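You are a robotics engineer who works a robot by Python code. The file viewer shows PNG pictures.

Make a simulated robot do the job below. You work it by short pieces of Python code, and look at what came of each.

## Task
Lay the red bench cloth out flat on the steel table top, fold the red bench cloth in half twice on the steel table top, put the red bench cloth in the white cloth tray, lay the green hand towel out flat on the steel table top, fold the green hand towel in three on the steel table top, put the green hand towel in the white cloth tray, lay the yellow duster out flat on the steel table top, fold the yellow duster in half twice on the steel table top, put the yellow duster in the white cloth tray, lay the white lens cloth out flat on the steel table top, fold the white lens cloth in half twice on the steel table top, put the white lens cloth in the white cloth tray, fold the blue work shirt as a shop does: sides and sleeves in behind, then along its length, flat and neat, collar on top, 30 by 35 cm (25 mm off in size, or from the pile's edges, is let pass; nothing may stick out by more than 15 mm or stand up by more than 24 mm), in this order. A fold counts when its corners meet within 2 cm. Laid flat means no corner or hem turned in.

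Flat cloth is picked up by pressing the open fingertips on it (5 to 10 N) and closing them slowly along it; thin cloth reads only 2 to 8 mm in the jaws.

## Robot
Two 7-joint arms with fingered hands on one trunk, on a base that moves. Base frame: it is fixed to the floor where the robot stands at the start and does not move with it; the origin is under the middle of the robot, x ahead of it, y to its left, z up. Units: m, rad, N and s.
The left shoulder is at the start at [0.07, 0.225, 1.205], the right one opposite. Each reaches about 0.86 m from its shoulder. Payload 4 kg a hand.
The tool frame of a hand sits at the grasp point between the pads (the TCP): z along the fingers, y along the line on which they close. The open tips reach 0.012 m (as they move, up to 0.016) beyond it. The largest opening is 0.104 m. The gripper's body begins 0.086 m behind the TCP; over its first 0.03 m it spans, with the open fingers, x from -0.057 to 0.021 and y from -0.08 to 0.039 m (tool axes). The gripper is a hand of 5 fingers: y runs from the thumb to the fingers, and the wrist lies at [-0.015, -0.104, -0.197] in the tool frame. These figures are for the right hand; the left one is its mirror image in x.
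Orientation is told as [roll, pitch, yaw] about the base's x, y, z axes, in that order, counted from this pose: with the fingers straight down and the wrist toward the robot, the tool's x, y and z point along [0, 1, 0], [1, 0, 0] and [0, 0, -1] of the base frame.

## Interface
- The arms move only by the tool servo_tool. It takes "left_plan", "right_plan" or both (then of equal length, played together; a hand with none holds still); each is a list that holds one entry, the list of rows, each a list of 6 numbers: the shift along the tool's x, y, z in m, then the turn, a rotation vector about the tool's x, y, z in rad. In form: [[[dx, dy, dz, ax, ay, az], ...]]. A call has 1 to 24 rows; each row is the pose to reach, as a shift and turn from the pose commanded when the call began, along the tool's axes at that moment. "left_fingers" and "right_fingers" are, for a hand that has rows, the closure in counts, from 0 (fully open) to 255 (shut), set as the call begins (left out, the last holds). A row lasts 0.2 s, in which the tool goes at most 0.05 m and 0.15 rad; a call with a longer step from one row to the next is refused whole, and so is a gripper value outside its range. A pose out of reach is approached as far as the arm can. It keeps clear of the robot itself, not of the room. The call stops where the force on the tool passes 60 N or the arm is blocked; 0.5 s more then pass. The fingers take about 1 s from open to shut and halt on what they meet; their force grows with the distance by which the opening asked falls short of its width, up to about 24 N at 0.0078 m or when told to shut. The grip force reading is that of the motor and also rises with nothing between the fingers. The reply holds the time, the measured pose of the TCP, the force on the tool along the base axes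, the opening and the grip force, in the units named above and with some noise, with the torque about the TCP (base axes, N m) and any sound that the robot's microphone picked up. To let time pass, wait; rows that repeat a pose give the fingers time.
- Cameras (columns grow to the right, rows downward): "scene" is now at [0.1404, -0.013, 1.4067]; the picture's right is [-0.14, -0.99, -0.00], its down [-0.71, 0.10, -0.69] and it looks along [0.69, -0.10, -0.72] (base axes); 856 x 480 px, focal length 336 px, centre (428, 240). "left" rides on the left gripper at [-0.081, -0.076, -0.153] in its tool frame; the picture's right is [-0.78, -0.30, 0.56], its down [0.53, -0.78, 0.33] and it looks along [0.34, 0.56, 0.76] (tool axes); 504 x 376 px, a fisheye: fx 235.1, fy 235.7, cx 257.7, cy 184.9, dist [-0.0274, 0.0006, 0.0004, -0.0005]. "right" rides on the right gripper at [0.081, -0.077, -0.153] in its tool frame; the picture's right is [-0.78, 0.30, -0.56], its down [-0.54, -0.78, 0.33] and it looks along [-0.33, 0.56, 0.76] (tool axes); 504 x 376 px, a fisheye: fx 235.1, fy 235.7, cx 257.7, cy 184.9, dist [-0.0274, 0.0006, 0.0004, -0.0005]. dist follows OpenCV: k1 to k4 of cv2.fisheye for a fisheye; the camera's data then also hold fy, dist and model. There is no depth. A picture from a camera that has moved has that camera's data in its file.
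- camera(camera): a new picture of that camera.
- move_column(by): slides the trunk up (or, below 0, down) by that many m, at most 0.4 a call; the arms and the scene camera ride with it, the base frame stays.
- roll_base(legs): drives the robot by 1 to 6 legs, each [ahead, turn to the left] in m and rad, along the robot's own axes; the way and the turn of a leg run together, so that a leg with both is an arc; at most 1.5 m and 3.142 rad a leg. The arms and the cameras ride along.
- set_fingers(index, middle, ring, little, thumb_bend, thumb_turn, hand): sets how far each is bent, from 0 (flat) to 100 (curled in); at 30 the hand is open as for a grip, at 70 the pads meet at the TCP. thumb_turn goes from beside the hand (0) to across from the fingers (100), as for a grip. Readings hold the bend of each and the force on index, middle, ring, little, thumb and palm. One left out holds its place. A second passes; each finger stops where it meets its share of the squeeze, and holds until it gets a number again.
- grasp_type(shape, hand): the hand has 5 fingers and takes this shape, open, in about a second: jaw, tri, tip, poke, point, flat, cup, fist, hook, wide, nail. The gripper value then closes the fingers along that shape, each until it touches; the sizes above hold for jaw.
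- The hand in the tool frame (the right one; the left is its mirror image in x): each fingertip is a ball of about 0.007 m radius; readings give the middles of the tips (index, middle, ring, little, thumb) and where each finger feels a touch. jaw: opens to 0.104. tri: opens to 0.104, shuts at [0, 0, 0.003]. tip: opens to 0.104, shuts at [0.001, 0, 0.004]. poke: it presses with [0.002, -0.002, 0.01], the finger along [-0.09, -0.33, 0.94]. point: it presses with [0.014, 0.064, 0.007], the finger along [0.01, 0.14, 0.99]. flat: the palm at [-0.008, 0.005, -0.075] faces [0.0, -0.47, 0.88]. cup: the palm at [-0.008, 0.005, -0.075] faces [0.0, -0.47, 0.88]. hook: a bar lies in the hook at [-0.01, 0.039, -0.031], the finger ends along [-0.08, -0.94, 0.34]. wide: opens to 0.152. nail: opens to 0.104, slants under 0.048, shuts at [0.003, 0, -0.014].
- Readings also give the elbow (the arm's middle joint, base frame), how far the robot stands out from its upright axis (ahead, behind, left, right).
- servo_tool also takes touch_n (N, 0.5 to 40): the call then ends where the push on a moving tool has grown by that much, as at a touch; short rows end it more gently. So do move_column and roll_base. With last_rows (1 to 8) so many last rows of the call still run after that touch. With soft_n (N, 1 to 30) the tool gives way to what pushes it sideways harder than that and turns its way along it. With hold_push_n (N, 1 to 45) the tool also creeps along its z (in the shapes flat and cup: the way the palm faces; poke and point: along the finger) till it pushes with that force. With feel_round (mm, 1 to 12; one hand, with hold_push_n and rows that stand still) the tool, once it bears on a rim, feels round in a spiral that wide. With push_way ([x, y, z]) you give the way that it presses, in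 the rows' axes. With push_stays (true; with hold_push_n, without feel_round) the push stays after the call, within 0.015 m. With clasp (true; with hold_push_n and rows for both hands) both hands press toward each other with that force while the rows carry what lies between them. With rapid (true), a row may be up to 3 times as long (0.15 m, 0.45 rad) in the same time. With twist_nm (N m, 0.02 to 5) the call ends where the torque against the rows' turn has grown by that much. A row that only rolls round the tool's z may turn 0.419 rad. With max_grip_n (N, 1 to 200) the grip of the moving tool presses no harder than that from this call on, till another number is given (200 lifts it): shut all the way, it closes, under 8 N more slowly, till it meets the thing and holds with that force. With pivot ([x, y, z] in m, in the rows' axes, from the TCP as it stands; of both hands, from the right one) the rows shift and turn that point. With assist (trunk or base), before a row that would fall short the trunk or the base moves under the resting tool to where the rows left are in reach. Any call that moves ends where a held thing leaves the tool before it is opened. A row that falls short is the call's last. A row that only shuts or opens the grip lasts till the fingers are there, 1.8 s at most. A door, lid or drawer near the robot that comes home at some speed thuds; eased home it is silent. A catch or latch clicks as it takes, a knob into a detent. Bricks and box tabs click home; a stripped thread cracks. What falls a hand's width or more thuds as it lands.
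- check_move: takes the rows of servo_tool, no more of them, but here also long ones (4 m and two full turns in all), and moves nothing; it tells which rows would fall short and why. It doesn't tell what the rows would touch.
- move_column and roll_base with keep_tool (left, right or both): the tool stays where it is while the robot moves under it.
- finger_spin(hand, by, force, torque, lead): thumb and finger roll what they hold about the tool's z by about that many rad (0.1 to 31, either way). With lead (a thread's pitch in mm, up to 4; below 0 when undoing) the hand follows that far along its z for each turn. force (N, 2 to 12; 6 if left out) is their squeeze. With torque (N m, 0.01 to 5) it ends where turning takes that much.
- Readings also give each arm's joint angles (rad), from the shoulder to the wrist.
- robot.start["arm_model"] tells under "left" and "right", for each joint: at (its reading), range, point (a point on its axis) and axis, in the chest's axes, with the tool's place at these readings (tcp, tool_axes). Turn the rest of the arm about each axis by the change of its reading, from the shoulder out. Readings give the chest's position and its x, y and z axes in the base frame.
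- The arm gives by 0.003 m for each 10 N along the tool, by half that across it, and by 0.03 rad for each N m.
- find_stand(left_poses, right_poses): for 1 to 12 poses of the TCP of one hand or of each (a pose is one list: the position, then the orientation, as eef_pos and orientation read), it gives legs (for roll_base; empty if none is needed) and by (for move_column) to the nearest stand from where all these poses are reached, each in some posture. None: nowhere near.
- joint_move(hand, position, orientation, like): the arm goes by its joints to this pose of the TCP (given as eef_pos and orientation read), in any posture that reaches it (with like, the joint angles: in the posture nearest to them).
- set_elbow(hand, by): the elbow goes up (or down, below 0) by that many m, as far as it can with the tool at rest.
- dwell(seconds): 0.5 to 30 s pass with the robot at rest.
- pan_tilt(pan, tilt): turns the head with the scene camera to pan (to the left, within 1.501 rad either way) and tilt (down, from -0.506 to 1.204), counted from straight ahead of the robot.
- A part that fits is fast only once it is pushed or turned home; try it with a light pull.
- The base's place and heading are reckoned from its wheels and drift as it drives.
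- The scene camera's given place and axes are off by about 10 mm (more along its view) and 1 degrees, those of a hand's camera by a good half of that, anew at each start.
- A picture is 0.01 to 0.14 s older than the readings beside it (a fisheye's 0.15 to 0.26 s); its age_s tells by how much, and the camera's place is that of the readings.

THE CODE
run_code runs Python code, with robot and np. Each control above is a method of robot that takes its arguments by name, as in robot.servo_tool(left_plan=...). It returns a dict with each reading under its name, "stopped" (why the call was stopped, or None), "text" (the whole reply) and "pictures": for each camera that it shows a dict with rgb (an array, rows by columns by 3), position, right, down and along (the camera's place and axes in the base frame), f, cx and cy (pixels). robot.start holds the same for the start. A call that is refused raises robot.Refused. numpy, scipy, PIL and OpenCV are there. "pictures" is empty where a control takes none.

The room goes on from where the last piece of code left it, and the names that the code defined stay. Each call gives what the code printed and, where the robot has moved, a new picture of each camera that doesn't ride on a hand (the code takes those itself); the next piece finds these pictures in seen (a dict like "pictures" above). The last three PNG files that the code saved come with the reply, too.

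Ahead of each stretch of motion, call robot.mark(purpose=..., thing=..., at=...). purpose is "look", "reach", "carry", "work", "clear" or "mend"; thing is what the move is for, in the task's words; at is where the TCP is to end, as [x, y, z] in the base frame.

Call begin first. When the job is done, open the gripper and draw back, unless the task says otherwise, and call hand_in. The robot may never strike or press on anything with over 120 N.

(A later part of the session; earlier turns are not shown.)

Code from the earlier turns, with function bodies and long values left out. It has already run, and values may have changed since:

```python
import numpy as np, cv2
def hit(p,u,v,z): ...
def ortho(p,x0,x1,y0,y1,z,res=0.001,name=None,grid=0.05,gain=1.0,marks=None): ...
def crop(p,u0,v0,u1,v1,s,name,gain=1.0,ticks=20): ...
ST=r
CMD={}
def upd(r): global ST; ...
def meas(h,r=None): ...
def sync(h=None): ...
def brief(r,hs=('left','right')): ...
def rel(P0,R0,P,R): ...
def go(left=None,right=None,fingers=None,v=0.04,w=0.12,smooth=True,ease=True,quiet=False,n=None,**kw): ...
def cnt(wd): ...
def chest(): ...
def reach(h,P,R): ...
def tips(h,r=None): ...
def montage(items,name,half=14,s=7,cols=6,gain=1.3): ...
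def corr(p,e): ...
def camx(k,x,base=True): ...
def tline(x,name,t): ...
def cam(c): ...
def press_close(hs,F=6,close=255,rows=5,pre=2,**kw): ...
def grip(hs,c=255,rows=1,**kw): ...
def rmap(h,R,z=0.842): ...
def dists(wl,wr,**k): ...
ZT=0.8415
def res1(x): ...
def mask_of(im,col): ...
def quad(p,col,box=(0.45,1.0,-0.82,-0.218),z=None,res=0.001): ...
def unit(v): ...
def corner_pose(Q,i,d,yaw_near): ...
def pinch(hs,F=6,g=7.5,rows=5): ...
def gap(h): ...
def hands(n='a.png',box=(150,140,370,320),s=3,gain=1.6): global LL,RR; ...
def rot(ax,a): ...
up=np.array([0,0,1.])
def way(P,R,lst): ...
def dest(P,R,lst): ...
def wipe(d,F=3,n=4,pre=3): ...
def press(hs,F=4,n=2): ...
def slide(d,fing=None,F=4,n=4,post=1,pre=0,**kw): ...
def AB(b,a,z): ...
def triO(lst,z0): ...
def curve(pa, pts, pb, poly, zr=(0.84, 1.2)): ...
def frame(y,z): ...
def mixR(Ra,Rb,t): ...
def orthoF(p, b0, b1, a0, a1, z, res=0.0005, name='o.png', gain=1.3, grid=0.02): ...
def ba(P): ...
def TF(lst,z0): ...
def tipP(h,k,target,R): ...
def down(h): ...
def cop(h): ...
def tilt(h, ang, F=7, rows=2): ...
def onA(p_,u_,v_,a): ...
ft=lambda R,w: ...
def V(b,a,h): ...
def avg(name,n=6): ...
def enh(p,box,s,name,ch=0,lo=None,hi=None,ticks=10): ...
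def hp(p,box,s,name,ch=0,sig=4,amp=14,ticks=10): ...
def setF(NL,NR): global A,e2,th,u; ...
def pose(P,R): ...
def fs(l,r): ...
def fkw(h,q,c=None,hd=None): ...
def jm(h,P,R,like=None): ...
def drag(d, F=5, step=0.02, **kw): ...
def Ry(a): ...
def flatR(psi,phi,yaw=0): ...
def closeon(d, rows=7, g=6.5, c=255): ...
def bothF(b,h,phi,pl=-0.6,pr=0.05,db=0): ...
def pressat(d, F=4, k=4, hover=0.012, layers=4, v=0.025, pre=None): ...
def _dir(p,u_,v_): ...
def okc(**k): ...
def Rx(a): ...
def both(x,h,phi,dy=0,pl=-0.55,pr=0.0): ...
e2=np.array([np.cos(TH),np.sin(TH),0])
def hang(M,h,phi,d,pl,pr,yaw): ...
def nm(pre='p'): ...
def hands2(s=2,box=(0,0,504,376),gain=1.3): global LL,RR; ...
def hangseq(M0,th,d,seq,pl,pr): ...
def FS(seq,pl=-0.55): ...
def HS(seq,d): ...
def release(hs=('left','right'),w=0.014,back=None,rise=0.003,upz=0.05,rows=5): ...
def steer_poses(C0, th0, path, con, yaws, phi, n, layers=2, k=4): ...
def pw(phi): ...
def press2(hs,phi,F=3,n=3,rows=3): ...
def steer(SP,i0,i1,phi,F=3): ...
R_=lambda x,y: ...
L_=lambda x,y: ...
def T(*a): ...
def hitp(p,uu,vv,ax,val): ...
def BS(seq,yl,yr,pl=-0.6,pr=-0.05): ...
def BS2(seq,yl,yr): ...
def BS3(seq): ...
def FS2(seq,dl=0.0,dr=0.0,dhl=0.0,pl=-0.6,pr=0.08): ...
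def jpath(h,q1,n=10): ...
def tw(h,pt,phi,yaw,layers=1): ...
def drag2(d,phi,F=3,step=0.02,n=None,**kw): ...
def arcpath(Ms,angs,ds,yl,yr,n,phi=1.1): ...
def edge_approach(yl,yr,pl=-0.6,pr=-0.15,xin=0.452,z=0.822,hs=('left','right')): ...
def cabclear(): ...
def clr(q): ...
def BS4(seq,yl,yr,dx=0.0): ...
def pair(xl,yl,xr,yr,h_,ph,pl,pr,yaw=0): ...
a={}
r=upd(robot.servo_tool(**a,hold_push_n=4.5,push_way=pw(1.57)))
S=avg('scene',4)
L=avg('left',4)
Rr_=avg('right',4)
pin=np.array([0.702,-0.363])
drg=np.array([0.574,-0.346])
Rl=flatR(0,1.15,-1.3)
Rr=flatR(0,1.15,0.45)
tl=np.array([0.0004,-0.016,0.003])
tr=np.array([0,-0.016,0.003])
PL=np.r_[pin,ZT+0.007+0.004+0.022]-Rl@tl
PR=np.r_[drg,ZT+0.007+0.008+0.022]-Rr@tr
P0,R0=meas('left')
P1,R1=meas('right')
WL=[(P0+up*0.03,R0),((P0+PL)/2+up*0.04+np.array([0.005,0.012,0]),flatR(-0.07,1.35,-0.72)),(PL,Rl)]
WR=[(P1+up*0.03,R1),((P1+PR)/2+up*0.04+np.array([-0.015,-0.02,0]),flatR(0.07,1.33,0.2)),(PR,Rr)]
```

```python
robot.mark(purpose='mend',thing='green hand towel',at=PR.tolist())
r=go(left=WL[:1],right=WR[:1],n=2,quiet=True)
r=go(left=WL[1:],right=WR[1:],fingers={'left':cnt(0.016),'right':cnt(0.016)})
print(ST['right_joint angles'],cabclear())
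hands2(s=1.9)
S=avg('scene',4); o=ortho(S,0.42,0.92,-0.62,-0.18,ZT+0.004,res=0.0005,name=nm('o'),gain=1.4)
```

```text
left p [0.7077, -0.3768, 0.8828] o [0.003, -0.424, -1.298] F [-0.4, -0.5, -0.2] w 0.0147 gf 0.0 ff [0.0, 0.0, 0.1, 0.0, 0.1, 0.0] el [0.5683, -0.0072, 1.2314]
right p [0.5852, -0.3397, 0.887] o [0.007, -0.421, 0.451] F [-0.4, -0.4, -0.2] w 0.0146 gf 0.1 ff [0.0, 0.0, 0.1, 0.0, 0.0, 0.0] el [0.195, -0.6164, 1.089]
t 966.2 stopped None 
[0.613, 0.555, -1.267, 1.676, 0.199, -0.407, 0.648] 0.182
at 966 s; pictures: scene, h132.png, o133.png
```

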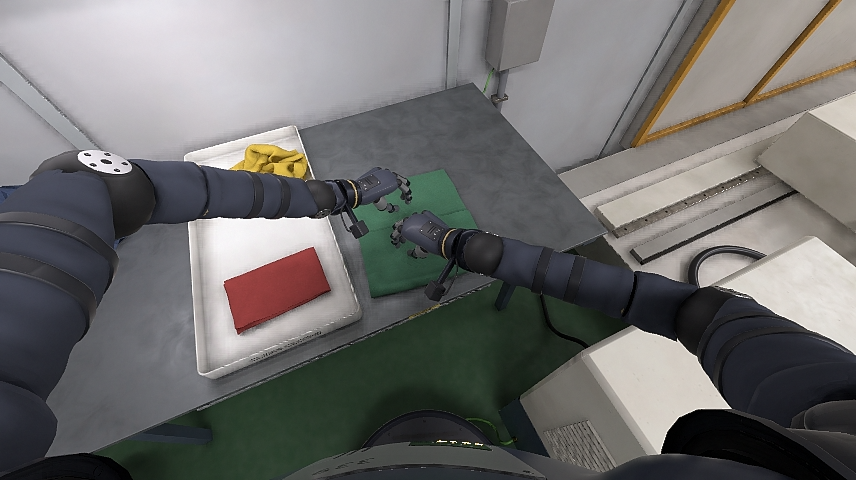

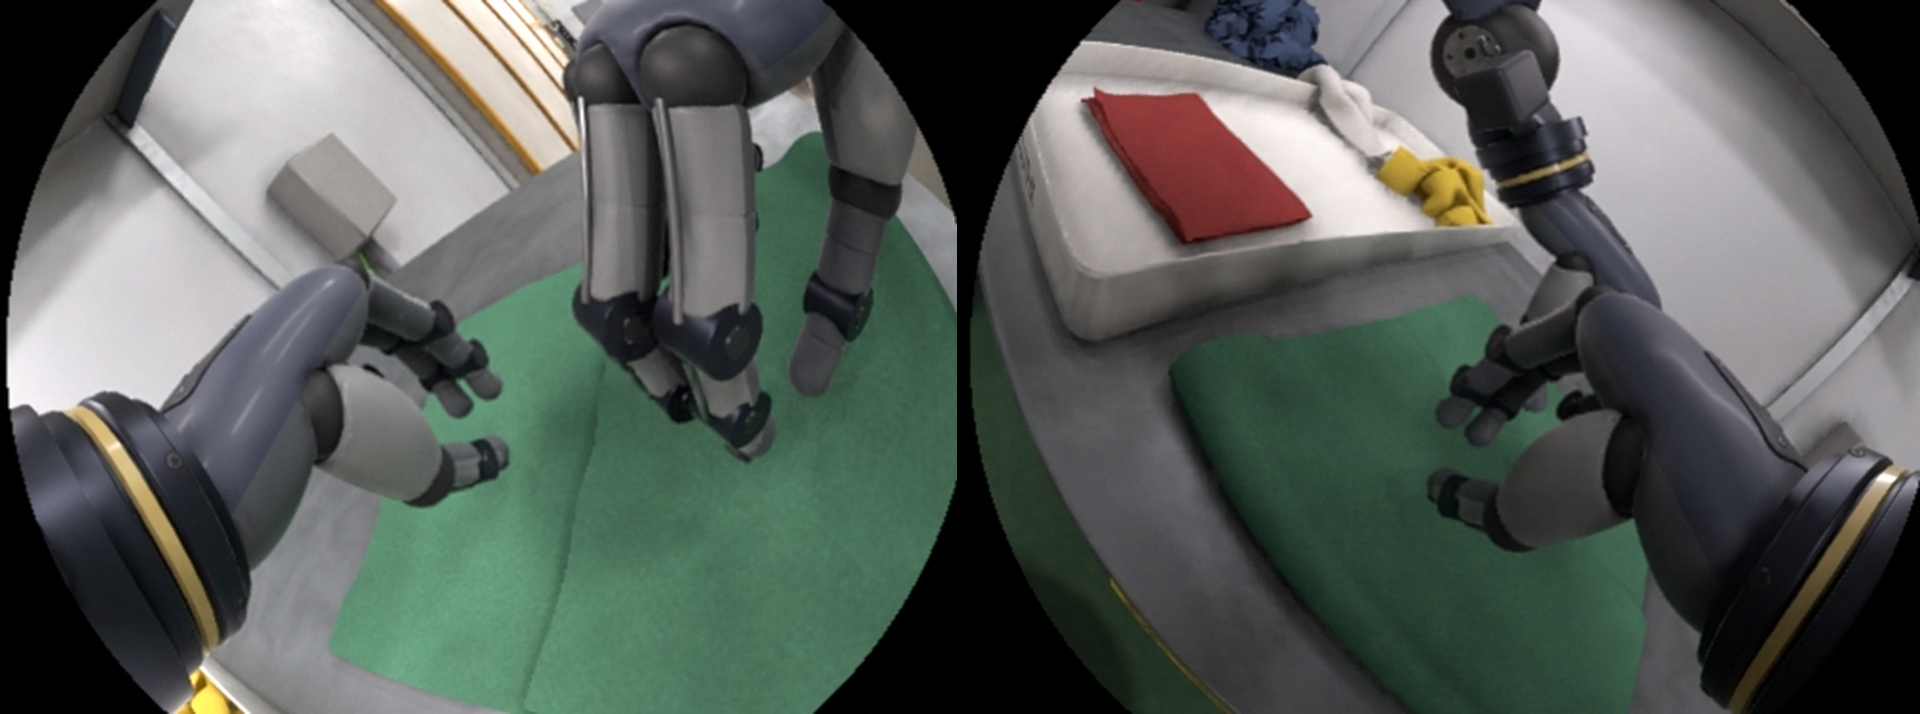

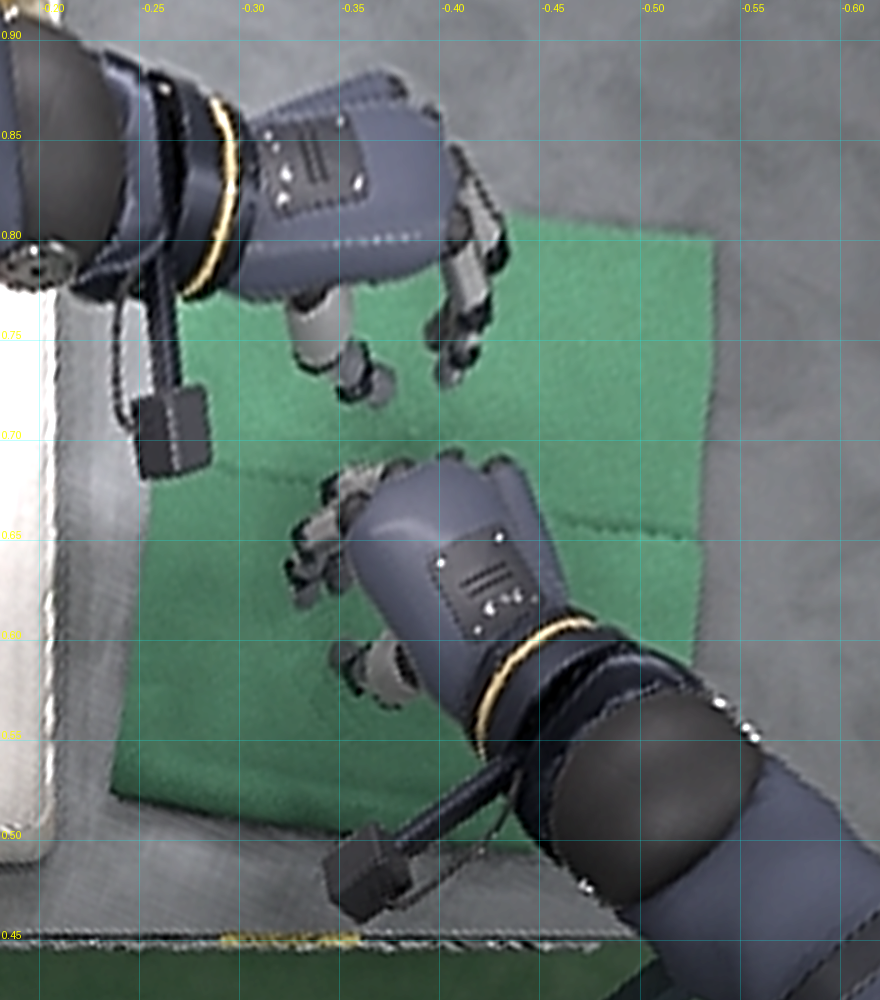

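```python
r=go(left=[tw('left',pin,1.15,-1.3,layers=3.5)],right=[tw('right',drg,1.15,0.45,layers=6.5)],n=2,quiet=True)
press2(['left','right'],1.15,F=3,n=2,rows=3)
print(tips('left')[4],tips('right')[4])
d=np.array([-np.cos(-0.12),-np.sin(-0.12)])*0.020
r=drag2({'left':(np.zeros(2),0),'right':(d,0)},1.15,F=3,n=4)
print(tips('left')[4],tips('right')[4])
hands2(s=1.9)
S=avg('scene',4); o=ortho(S,0.42,0.92,-0.62,-0.18,ZT+0.004,res=0.0005,name=nm('o'),gain=1.4)
```

```text
press [([0.7062, -0.3765, 0.8594], [1.1, -0.3, 4.8], [0.1, 0.0, 0.0, 0.0, 0.1, 0.1]), ([0.5821, -0.3423, 0.863], [-0.5, 0.0, 2.2], [0.1, 0.0, 0.1, 0.0, 0.0, 0.0])]
[ 0.7024 -0.3648  0.8504] [ 0.571  -0.3483  0.8548]
left p [0.7047, -0.3768, 0.8602] o [0.004, -0.422, -1.296] F [-1.1, -0.2, 4.0] w 0.0162 gf 0.2 ff [0.1, 0.0, 0.1, 0.1, 0.0, 0.1] el [0.5597, -0.0112, 1.2185]
right p [0.5635, -0.3387, 0.8624] o [0.007, -0.422, 0.451] F [1.9, 0.2, 2.7] w 0.0154 gf 0.1 ff [0.0, 0.1, 0.1, 0.0, 0.0, 0.0] el [0.1745, -0.6104, 1.0739]
t 969.5 stopped None 
[ 0.6998 -0.3636  0.8502] [ 0.5523 -0.3449  0.8534]
at 970 s; pictures: scene, h134.png, o135.png
```

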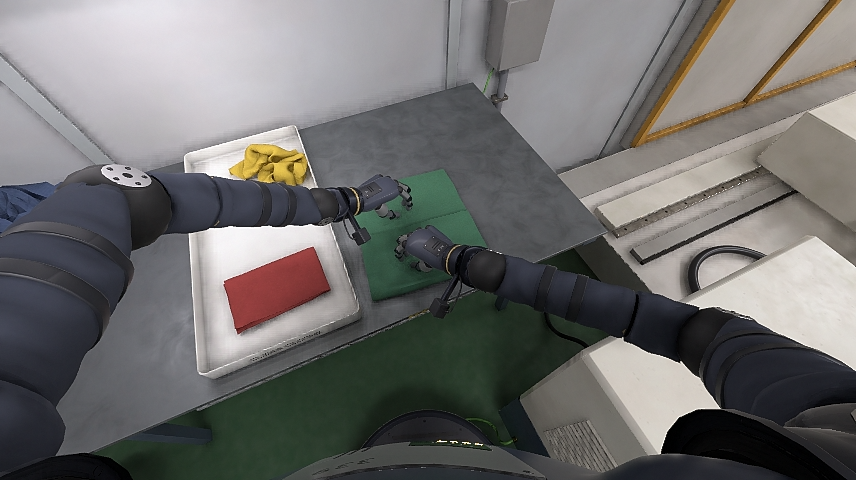

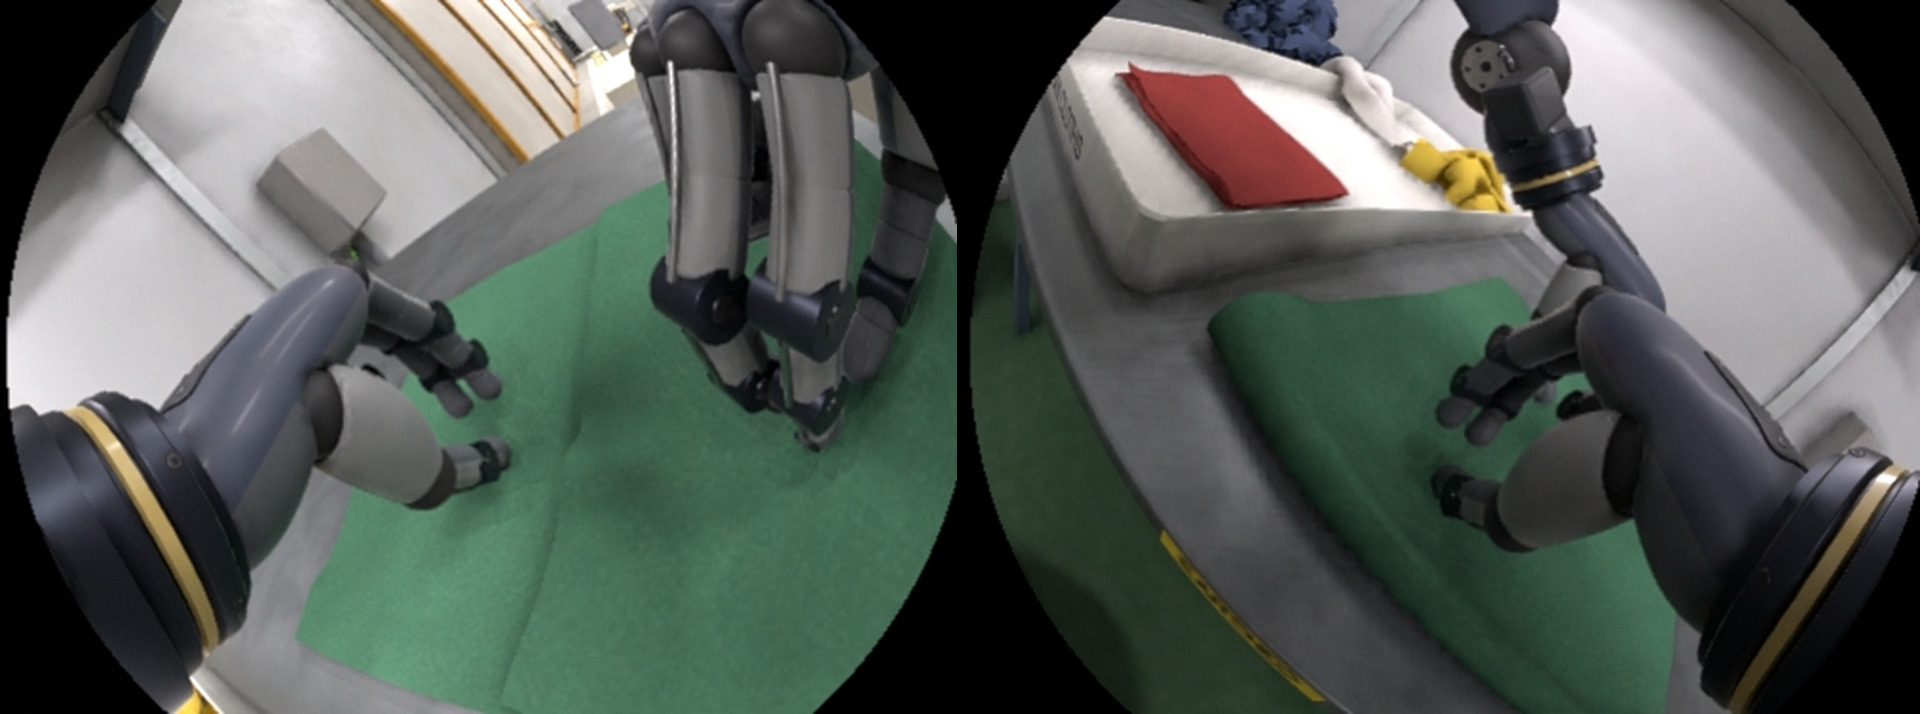

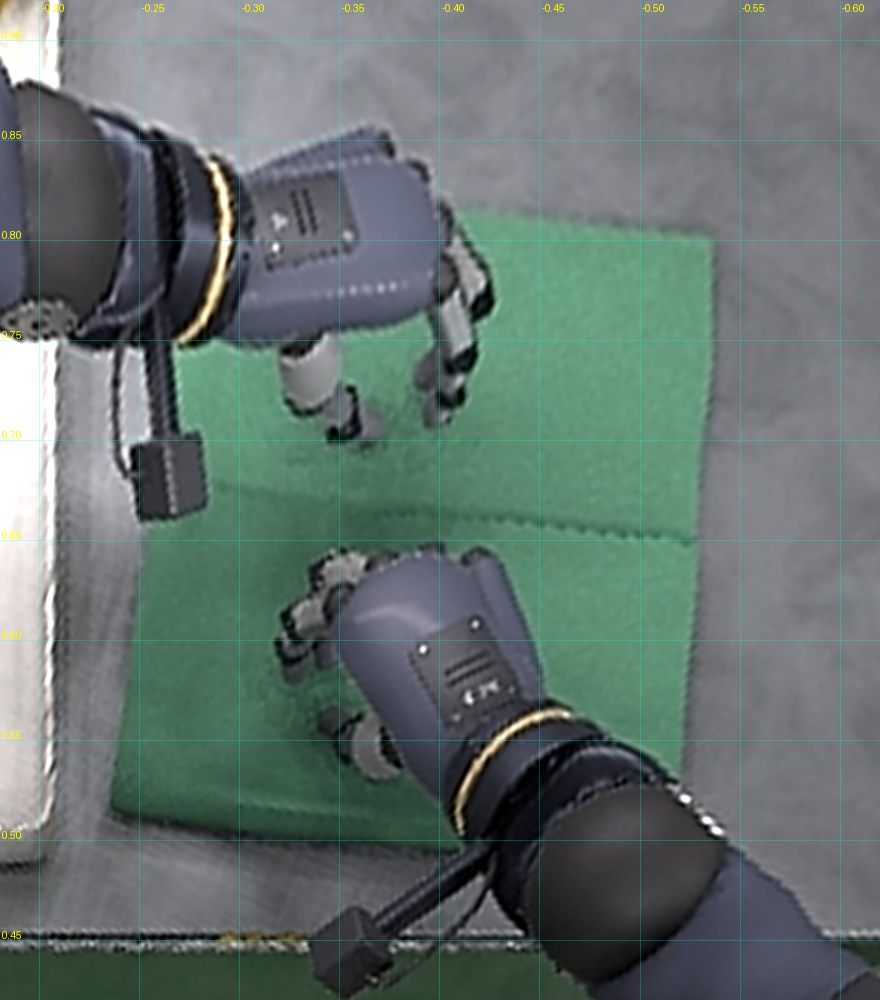

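```python
def mm(lst):
    out={}
    for nme,(p,u_,v_),z in lst:
        out[nme]=hit(p,u_,v_,ZT+z); print(nme,out[nme].round(4))
    return out
m=mm([('flapL',L_(503,706),0.007),('FL',L_(297,635),0.003),('flapR',L_(592,226),0.007),('flapM',L_(563,470),0.007),('flapM2',L_(580,380),0.007),('FL_r',R_(1505,278),0.003)])
print(np.linalg.norm(m['flapL']-m['FL']))
```

```text
flapL [ 0.6751 -0.2587  0.8485]
FL [ 0.8311 -0.2677  0.8445]
flapR [ 0.652  -0.5146  0.8485]
flapM [ 0.6643 -0.3455  0.8485]
flapM2 [ 0.6591 -0.3878  0.8485]
FL_r [ 0.8492 -0.2704  0.8445]
0.15629169913185142
at 970 s; pictures: none, as the robot has not moved
```

```python
e=np.array([np.cos(-0.12),np.sin(-0.12)])
r=drag2({'left':(np.zeros(2),0),'right':(-e*0.011,0)},1.15,F=3,n=3)
pin=np.array([0.688,-0.475]); drg=np.array([0.558,-0.46])
A1=tw('left',pin,1.15,-1.25,layers=3.5); B1=tw('right',drg,1.15,0.45,layers=6)
P0,R0=meas('left'); P1,R1=meas('right')
WL=[(P0+up*0.022,R0),(A1[0]+up*0.022,A1[1]),A1]; WR=[(P1+up*0.022,R1),(B1[0]+up*0.022,B1[1]),B1]
print(okc(left=WL,right=WR))
r=go(left=WL,right=WR,v=0.03)
print(cabclear())
hands2(s=1.9)
S=avg('scene',4); o=ortho(S,0.42,0.92,-0.62,-0.18,ZT+0.004,res=0.0005,name=nm('o'),gain=1.4)
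```

```text
left p [0.7055, -0.3767, 0.8602] o [0.003, -0.42, -1.296] F [-2.3, 0.3, 4.4] w 0.012 gf 0.1 ff [0.0, 0.0, 0.0, 0.0, 0.0, 0.1] el [0.5606, -0.0136, 1.2177]
right p [0.5544, -0.337, 0.8636] o [0.005, -0.423, 0.451] F [3.9, -0.6, 4.0] w 0.0145 gf 0.1 ff [0.1, 0.1, 0.0, 0.1, 0.0, 0.0] el [0.1572, -0.6069, 1.0715]
t 970.6 stopped None 
True
left p [0.6934, -0.4851, 0.8635] o [-0.004, -0.43, -1.254] F [-0.7, 0.5, 0.2] w 0.0148 gf 0.1 ff [0.1, 0.1, 0.0, 0.0, 0.0, 0.0] el [0.5323, -0.1069, 1.1956]
right p [0.5683, -0.4541, 0.8642] o [0.007, -0.42, 0.447] F [0.1, 0.2, 0.4] w 0.0161 gf 0.0 ff [0.0, 0.0, 0.0, 0.1, 0.1, 0.1] el [0.1656, -0.67, 1.1349]
t 972.9 stopped None 
0.187
at 973 s; pictures: scene, h136.png, o137.png
```

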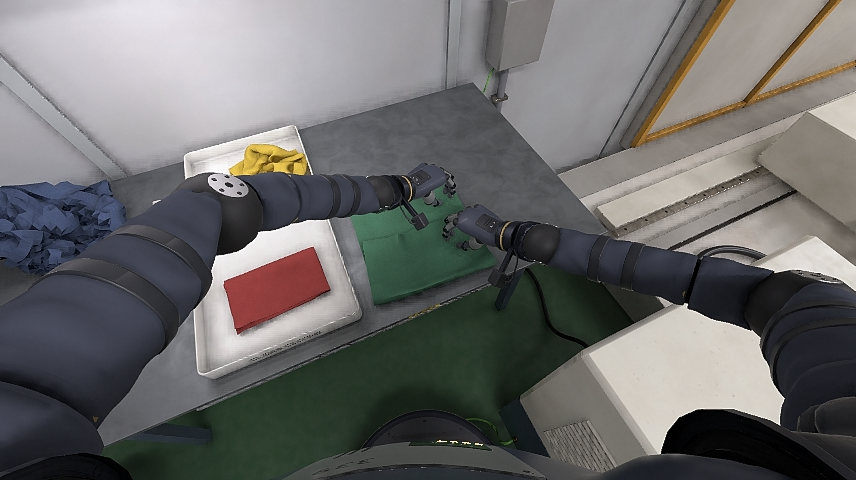

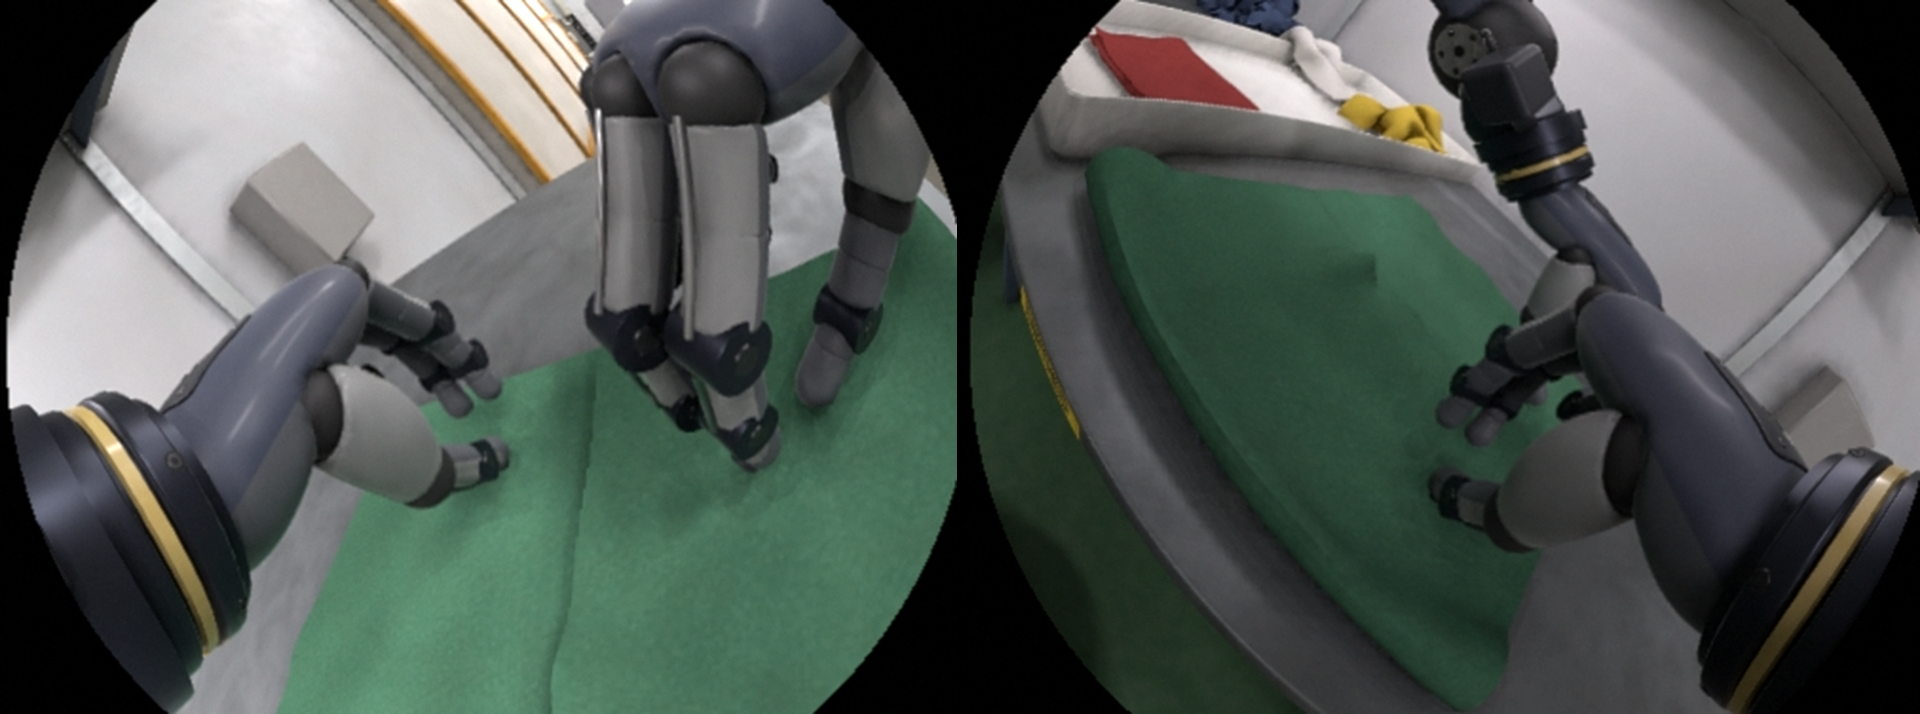

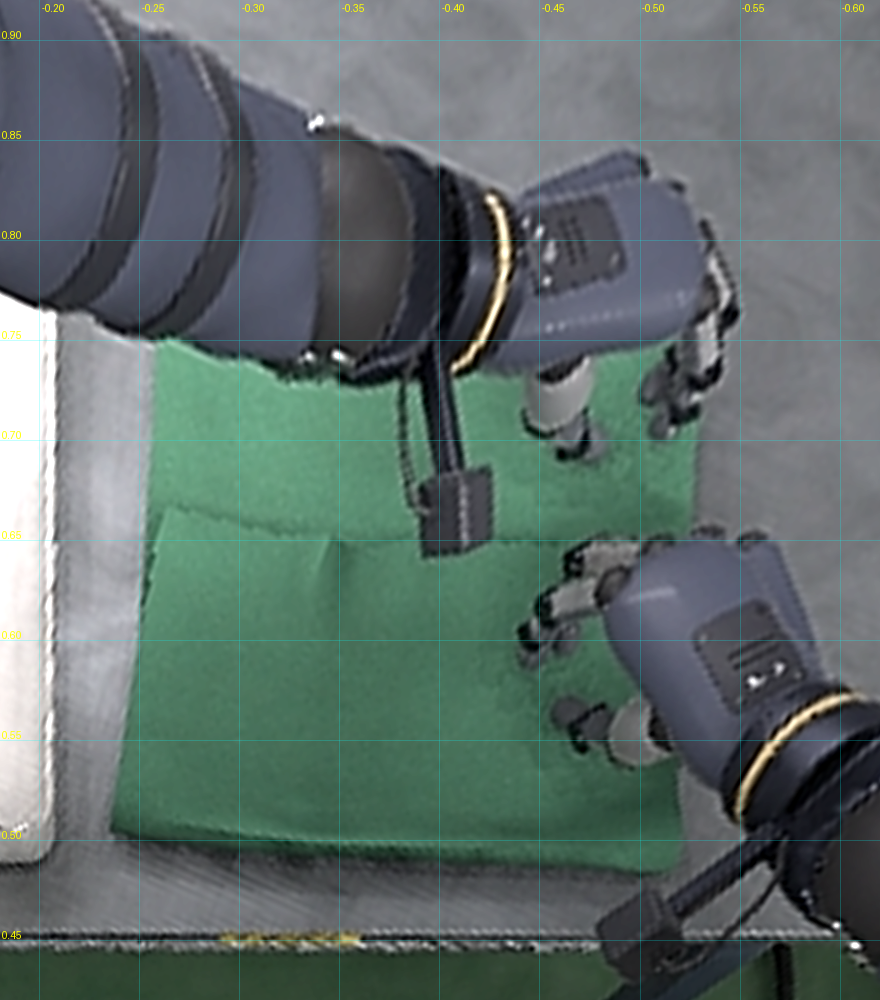

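```python
press2(['left','right'],1.15,F=3,n=2,rows=3)
r=drag2({'left':(np.zeros(2),0),'right':(np.array([-0.021,-0.002]),0)},1.15,F=3,n=4)
print(tips('left')[4],tips('right')[4])
hands2(s=1.9)
S=avg('scene',4); o=ortho(S,0.42,0.92,-0.62,-0.18,ZT+0.004,res=0.0005,name=nm('o'),gain=1.4)
```

```text
press [([0.6939, -0.4848, 0.8608], [0.3, 0.3, 1.2], [0.0, 0.0, 0.0, 0.0, 0.0, 0.0]), ([0.5695, -0.4535, 0.864], [-0.8, 0.1, 2.1], [0.1, 0.1, 0.0, 0.1, 0.1, 0.0])]
press [([0.6942, -0.4858, 0.8595], [-0.5, 0.8, 3.5], [0.0, 0.0, 0.0, 0.0, 0.1, 0.0]), ([0.5694, -0.4534, 0.864], [0.8, 0.7, 2.8], [0.0, 0.1, 0.0, 0.0, 0.0, 0.0])]
left p [0.6929, -0.486, 0.8611] o [-0.004, -0.429, -1.254] F [-2.2, -0.4, 2.0] w 0.0172 gf 0.1 ff [0.1, 0.0, 0.0, 0.1, 0.1, 0.1] el [0.5273, -0.1084, 1.1914]
right p [0.548, -0.4558, 0.8636] o [0.003, -0.421, 0.446] F [1.5, -0.4, 3.2] w 0.0138 gf 0.0 ff [0.0, 0.0, 0.1, 0.0, 0.0, 0.1] el [0.1469, -0.6736, 1.1333]
t 976.5 stopped None 
[ 0.688  -0.4731  0.8512] [ 0.538  -0.4613  0.8551]
at 977 s; pictures: scene, h138.png, o139.png
```

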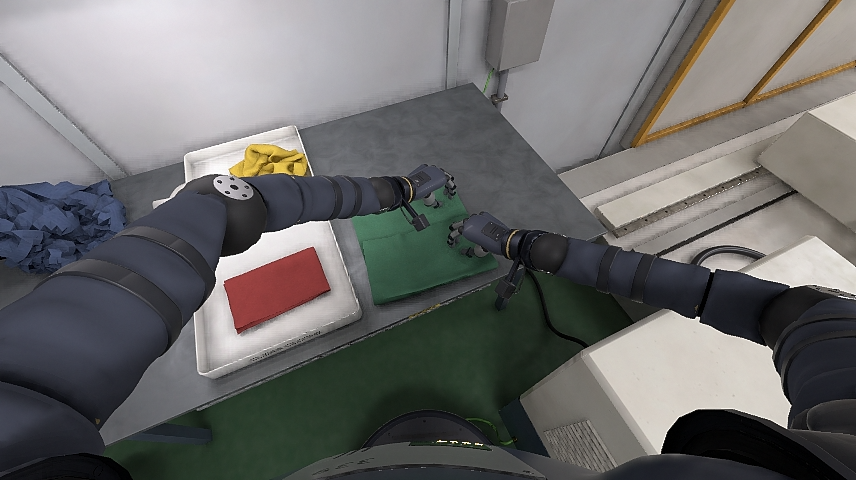

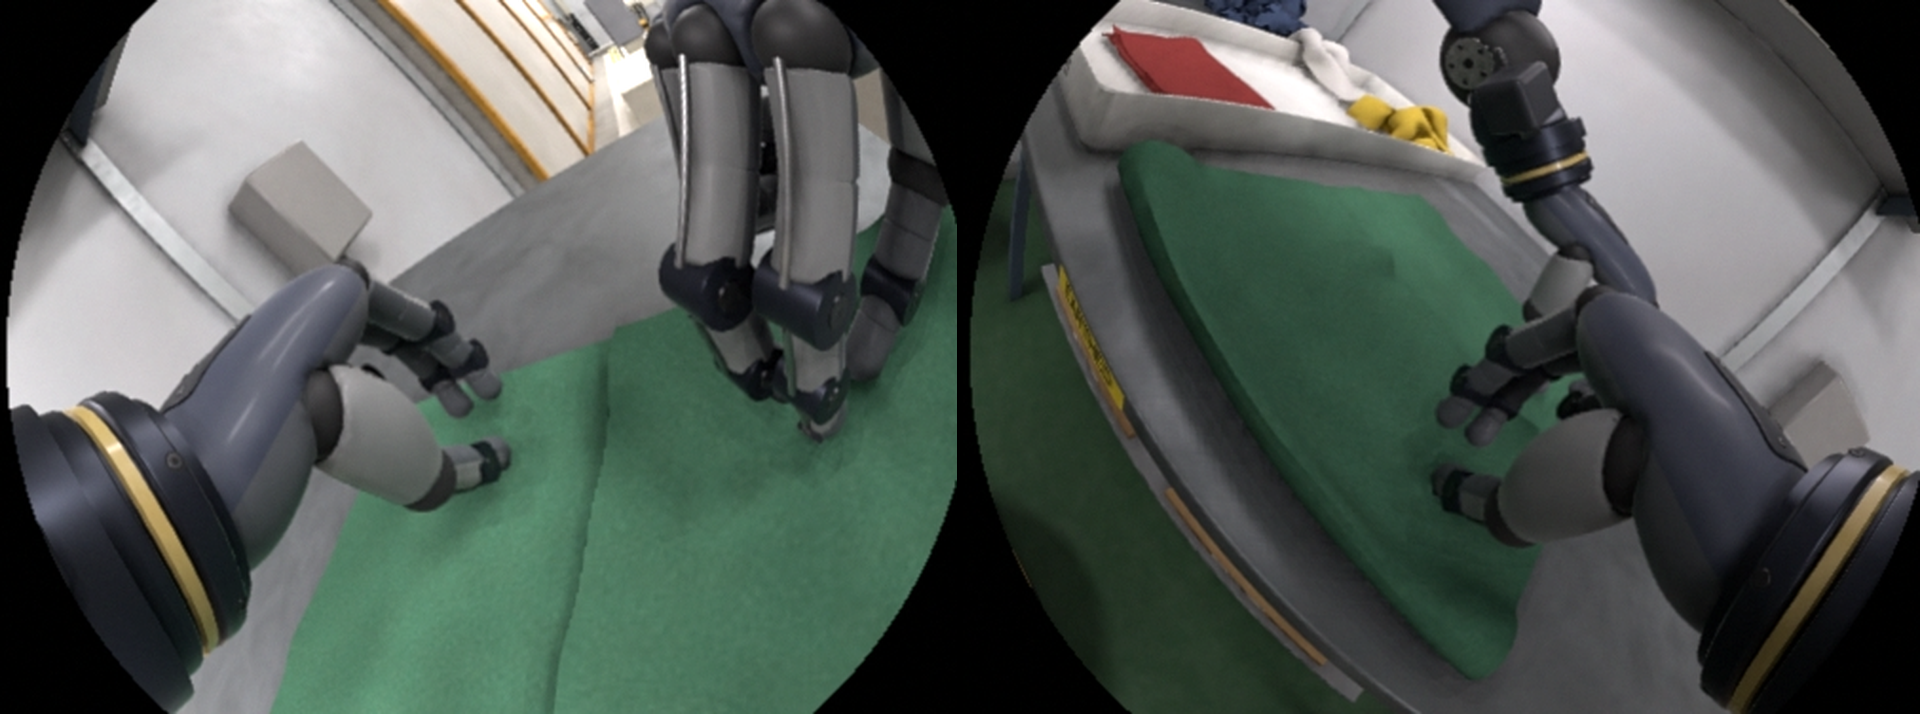

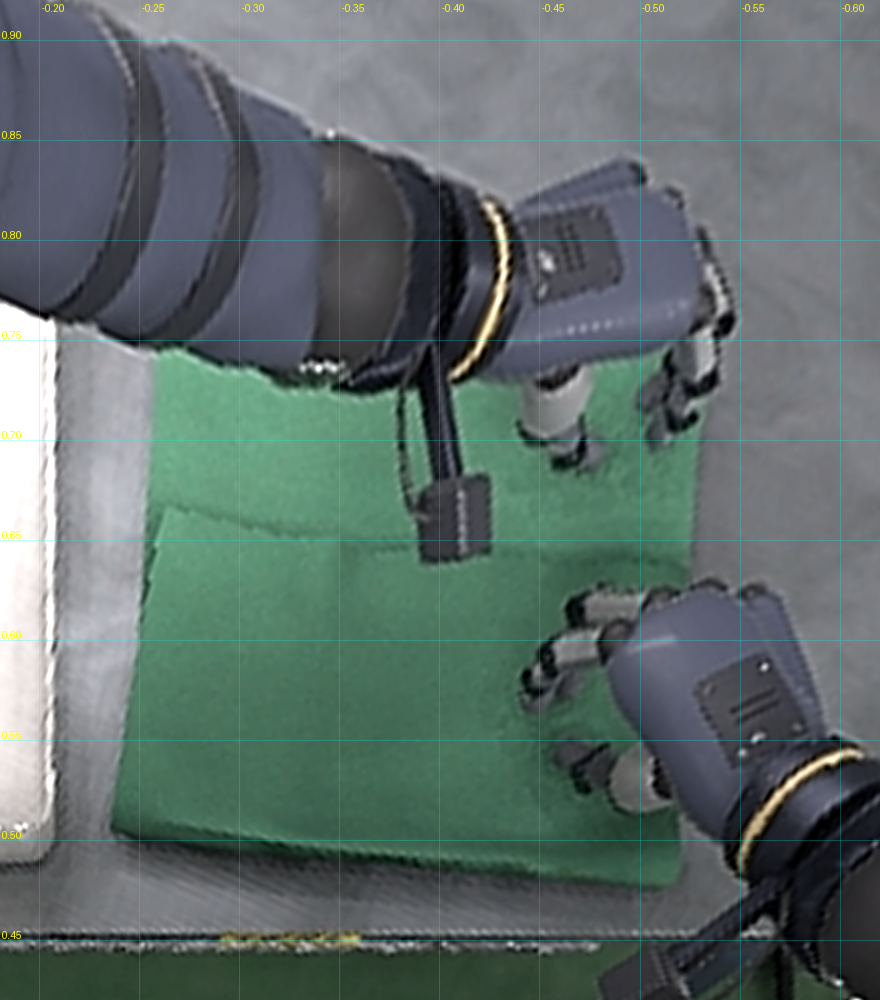

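```python
robot.mark(purpose='work',thing='green hand towel',at=[0.484,-0.45,0.864])
C0=np.array([0.653,-0.389]); th0=-0.095
def con_of(h,C0,th0):
    d=tips(h)[4][:2]-C0; return (d@[np.cos(th0),np.sin(th0)], d@[-np.sin(th0),np.cos(th0)])
con={h:con_of(h,C0,th0) for h in ('left','right')}; print(con)
SP=steer_poses(C0,th0,[(0.581,-0.368,0.015)],con,{'left':(-1.25,-1.15),'right':(0.45,0.35)},1.15,7)
print(SP['left'][-1][0],SP['right'][-1][0])
r=steer(SP,0,7,1.15)
print(ST['right_joint angles'],cabclear())
hands2(s=1.9)
S=avg('scene',4); o=ortho(S,0.38,0.88,-0.62,-0.18,ZT+0.004,res=0.0005,name=nm('o'),gain=1.4)
```

```text
{'left': (np.float64(0.04282975218790245), np.float64(-0.08036312238169602)), 'right': (np.float64(-0.10762227056475575), np.float64(-0.08293131969170378))}
[ 0.6313 -0.4601  0.8607] [ 0.4851 -0.448   0.8594]
left p [0.6319, -0.4608, 0.8602] o [-0.004, -0.424, -1.156] F [-1.3, 0.1, 3.6] w 0.0166 gf 0.0 ff [0.1, 0.0, 0.0, 0.1, 0.0, 0.0] el [0.4518, -0.014, 1.0639]
right p [0.4847, -0.4477, 0.8639] o [0.001, -0.422, 0.353] F [1.5, 0.6, 5.0] w 0.0141 gf 0.0 ff [0.0, 0.1, 0.0, 0.0, 0.0, 0.0] el [0.0638, -0.6533, 1.1024]
t 978.4 stopped None 
[0.23, 0.853, -0.974, 1.854, 0.136, -0.258, 0.602] 0.141
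at 978 s; pictures: scene, h140.png, o141.png
```

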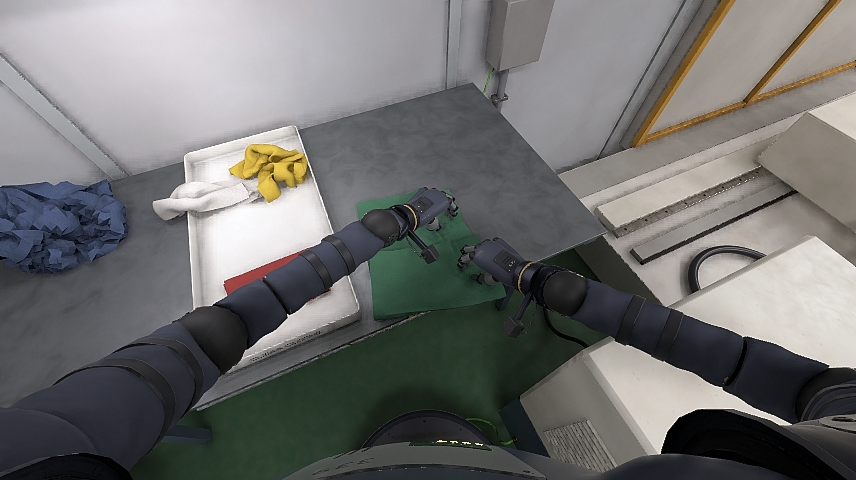

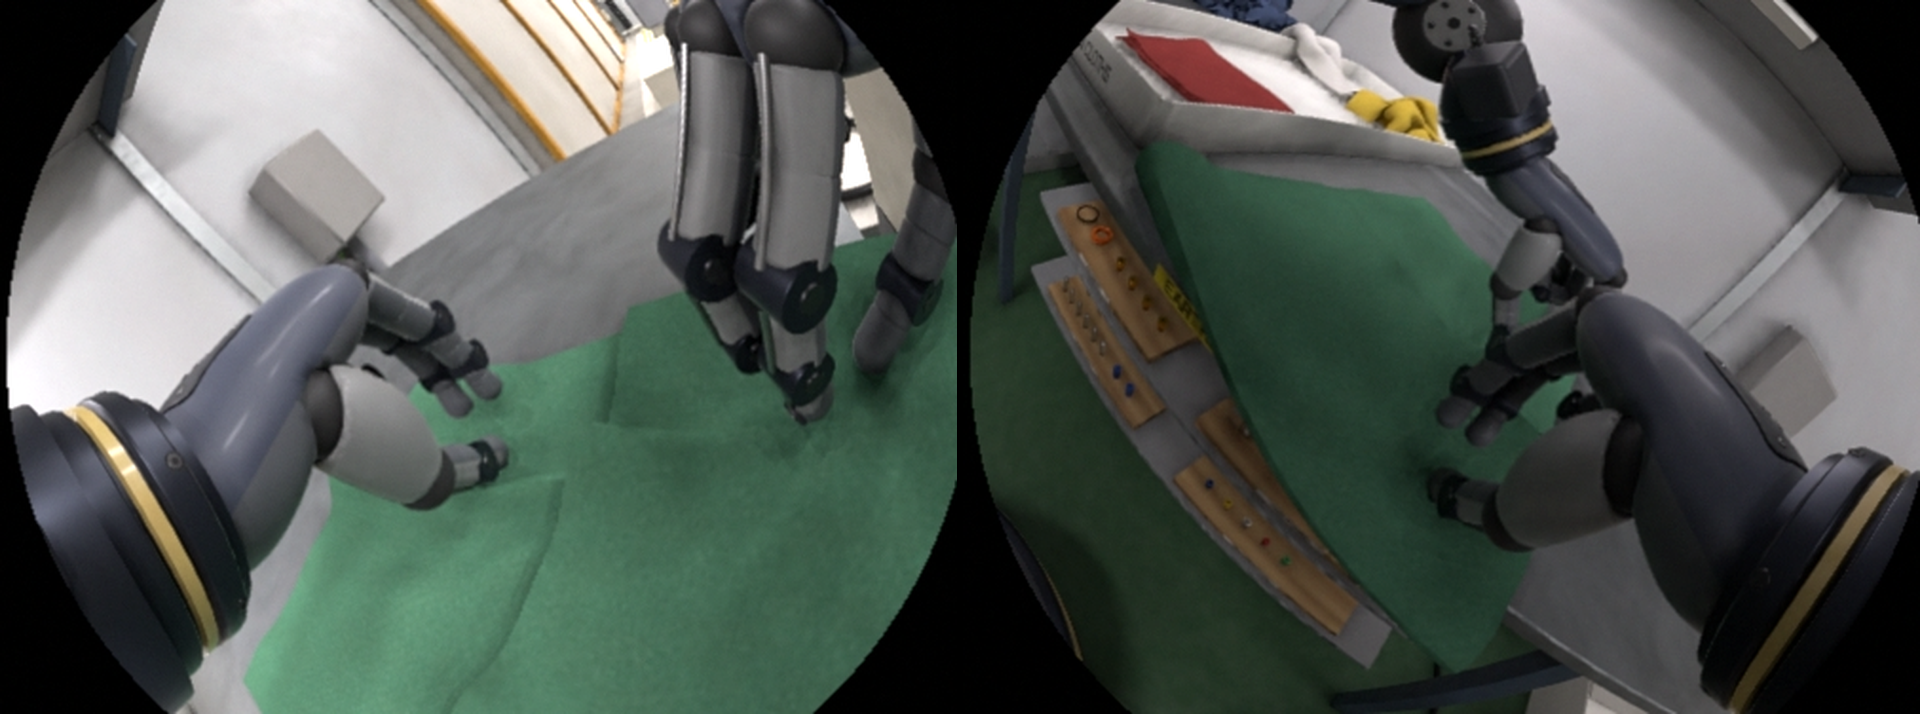

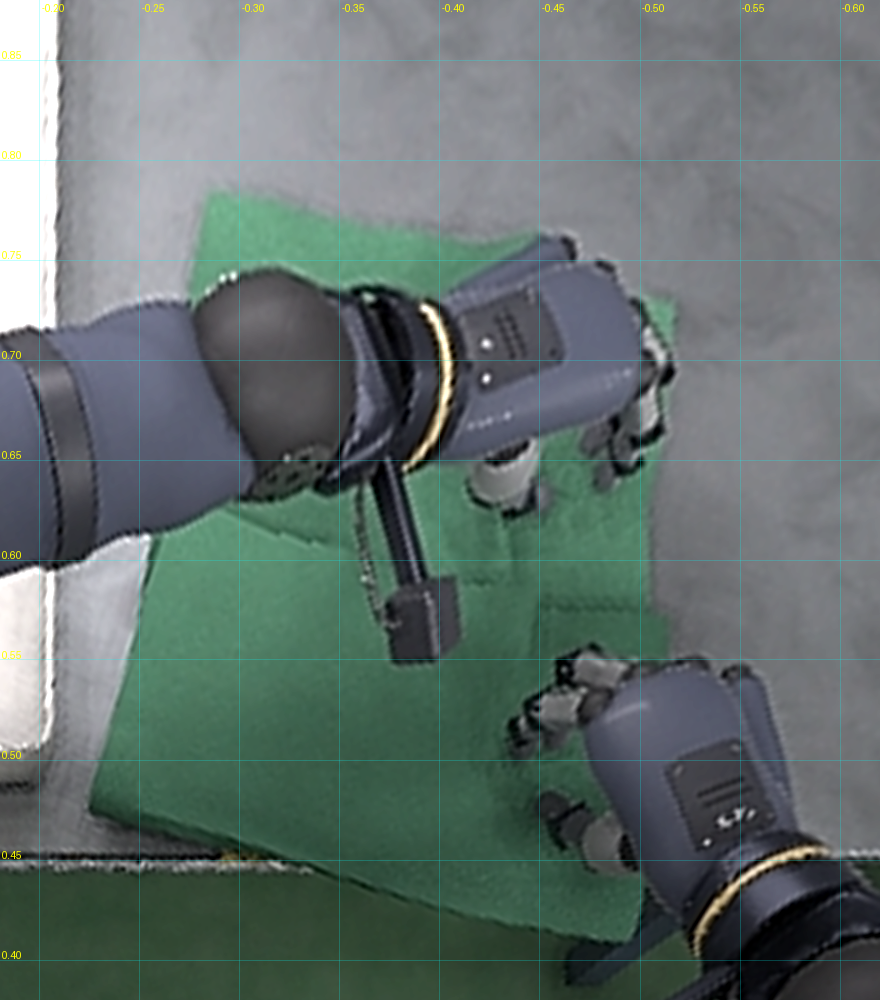

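```python
robot.mark(purpose='mend',thing='green hand towel',at=[0.61,-0.28,0.865])
P0,R0=meas('left')
A1=tw('left',(0.60,-0.279),1.15,-0.35,layers=12)
WL=[(P0+up*0.035,R0),(np.array([0.625,-0.36,0.905]),flatR(0,1.15,-0.75)),(A1[0]+up*0.015,A1[1]),A1]
print(okc(left=WL))
r=go(left=WL)
hands2(s=1.9)
S=avg('scene',4); o=ortho(S,0.38,0.88,-0.62,-0.18,ZT+0.004,res=0.0005,name=nm('o'),gain=1.4)
```

```text
True
left p [0.6142, -0.2821, 0.8726] o [0.004, -0.423, -0.346] F [0.9, -0.9, -1.0] w 0.0141 gf 0.0 ff [0.1, 0.0, 0.0, 0.0, 0.0, 0.0] el [0.2962, 0.061, 0.997]
t 980.9 stopped None
at 981 s; pictures: scene, h142.png, o143.png
```

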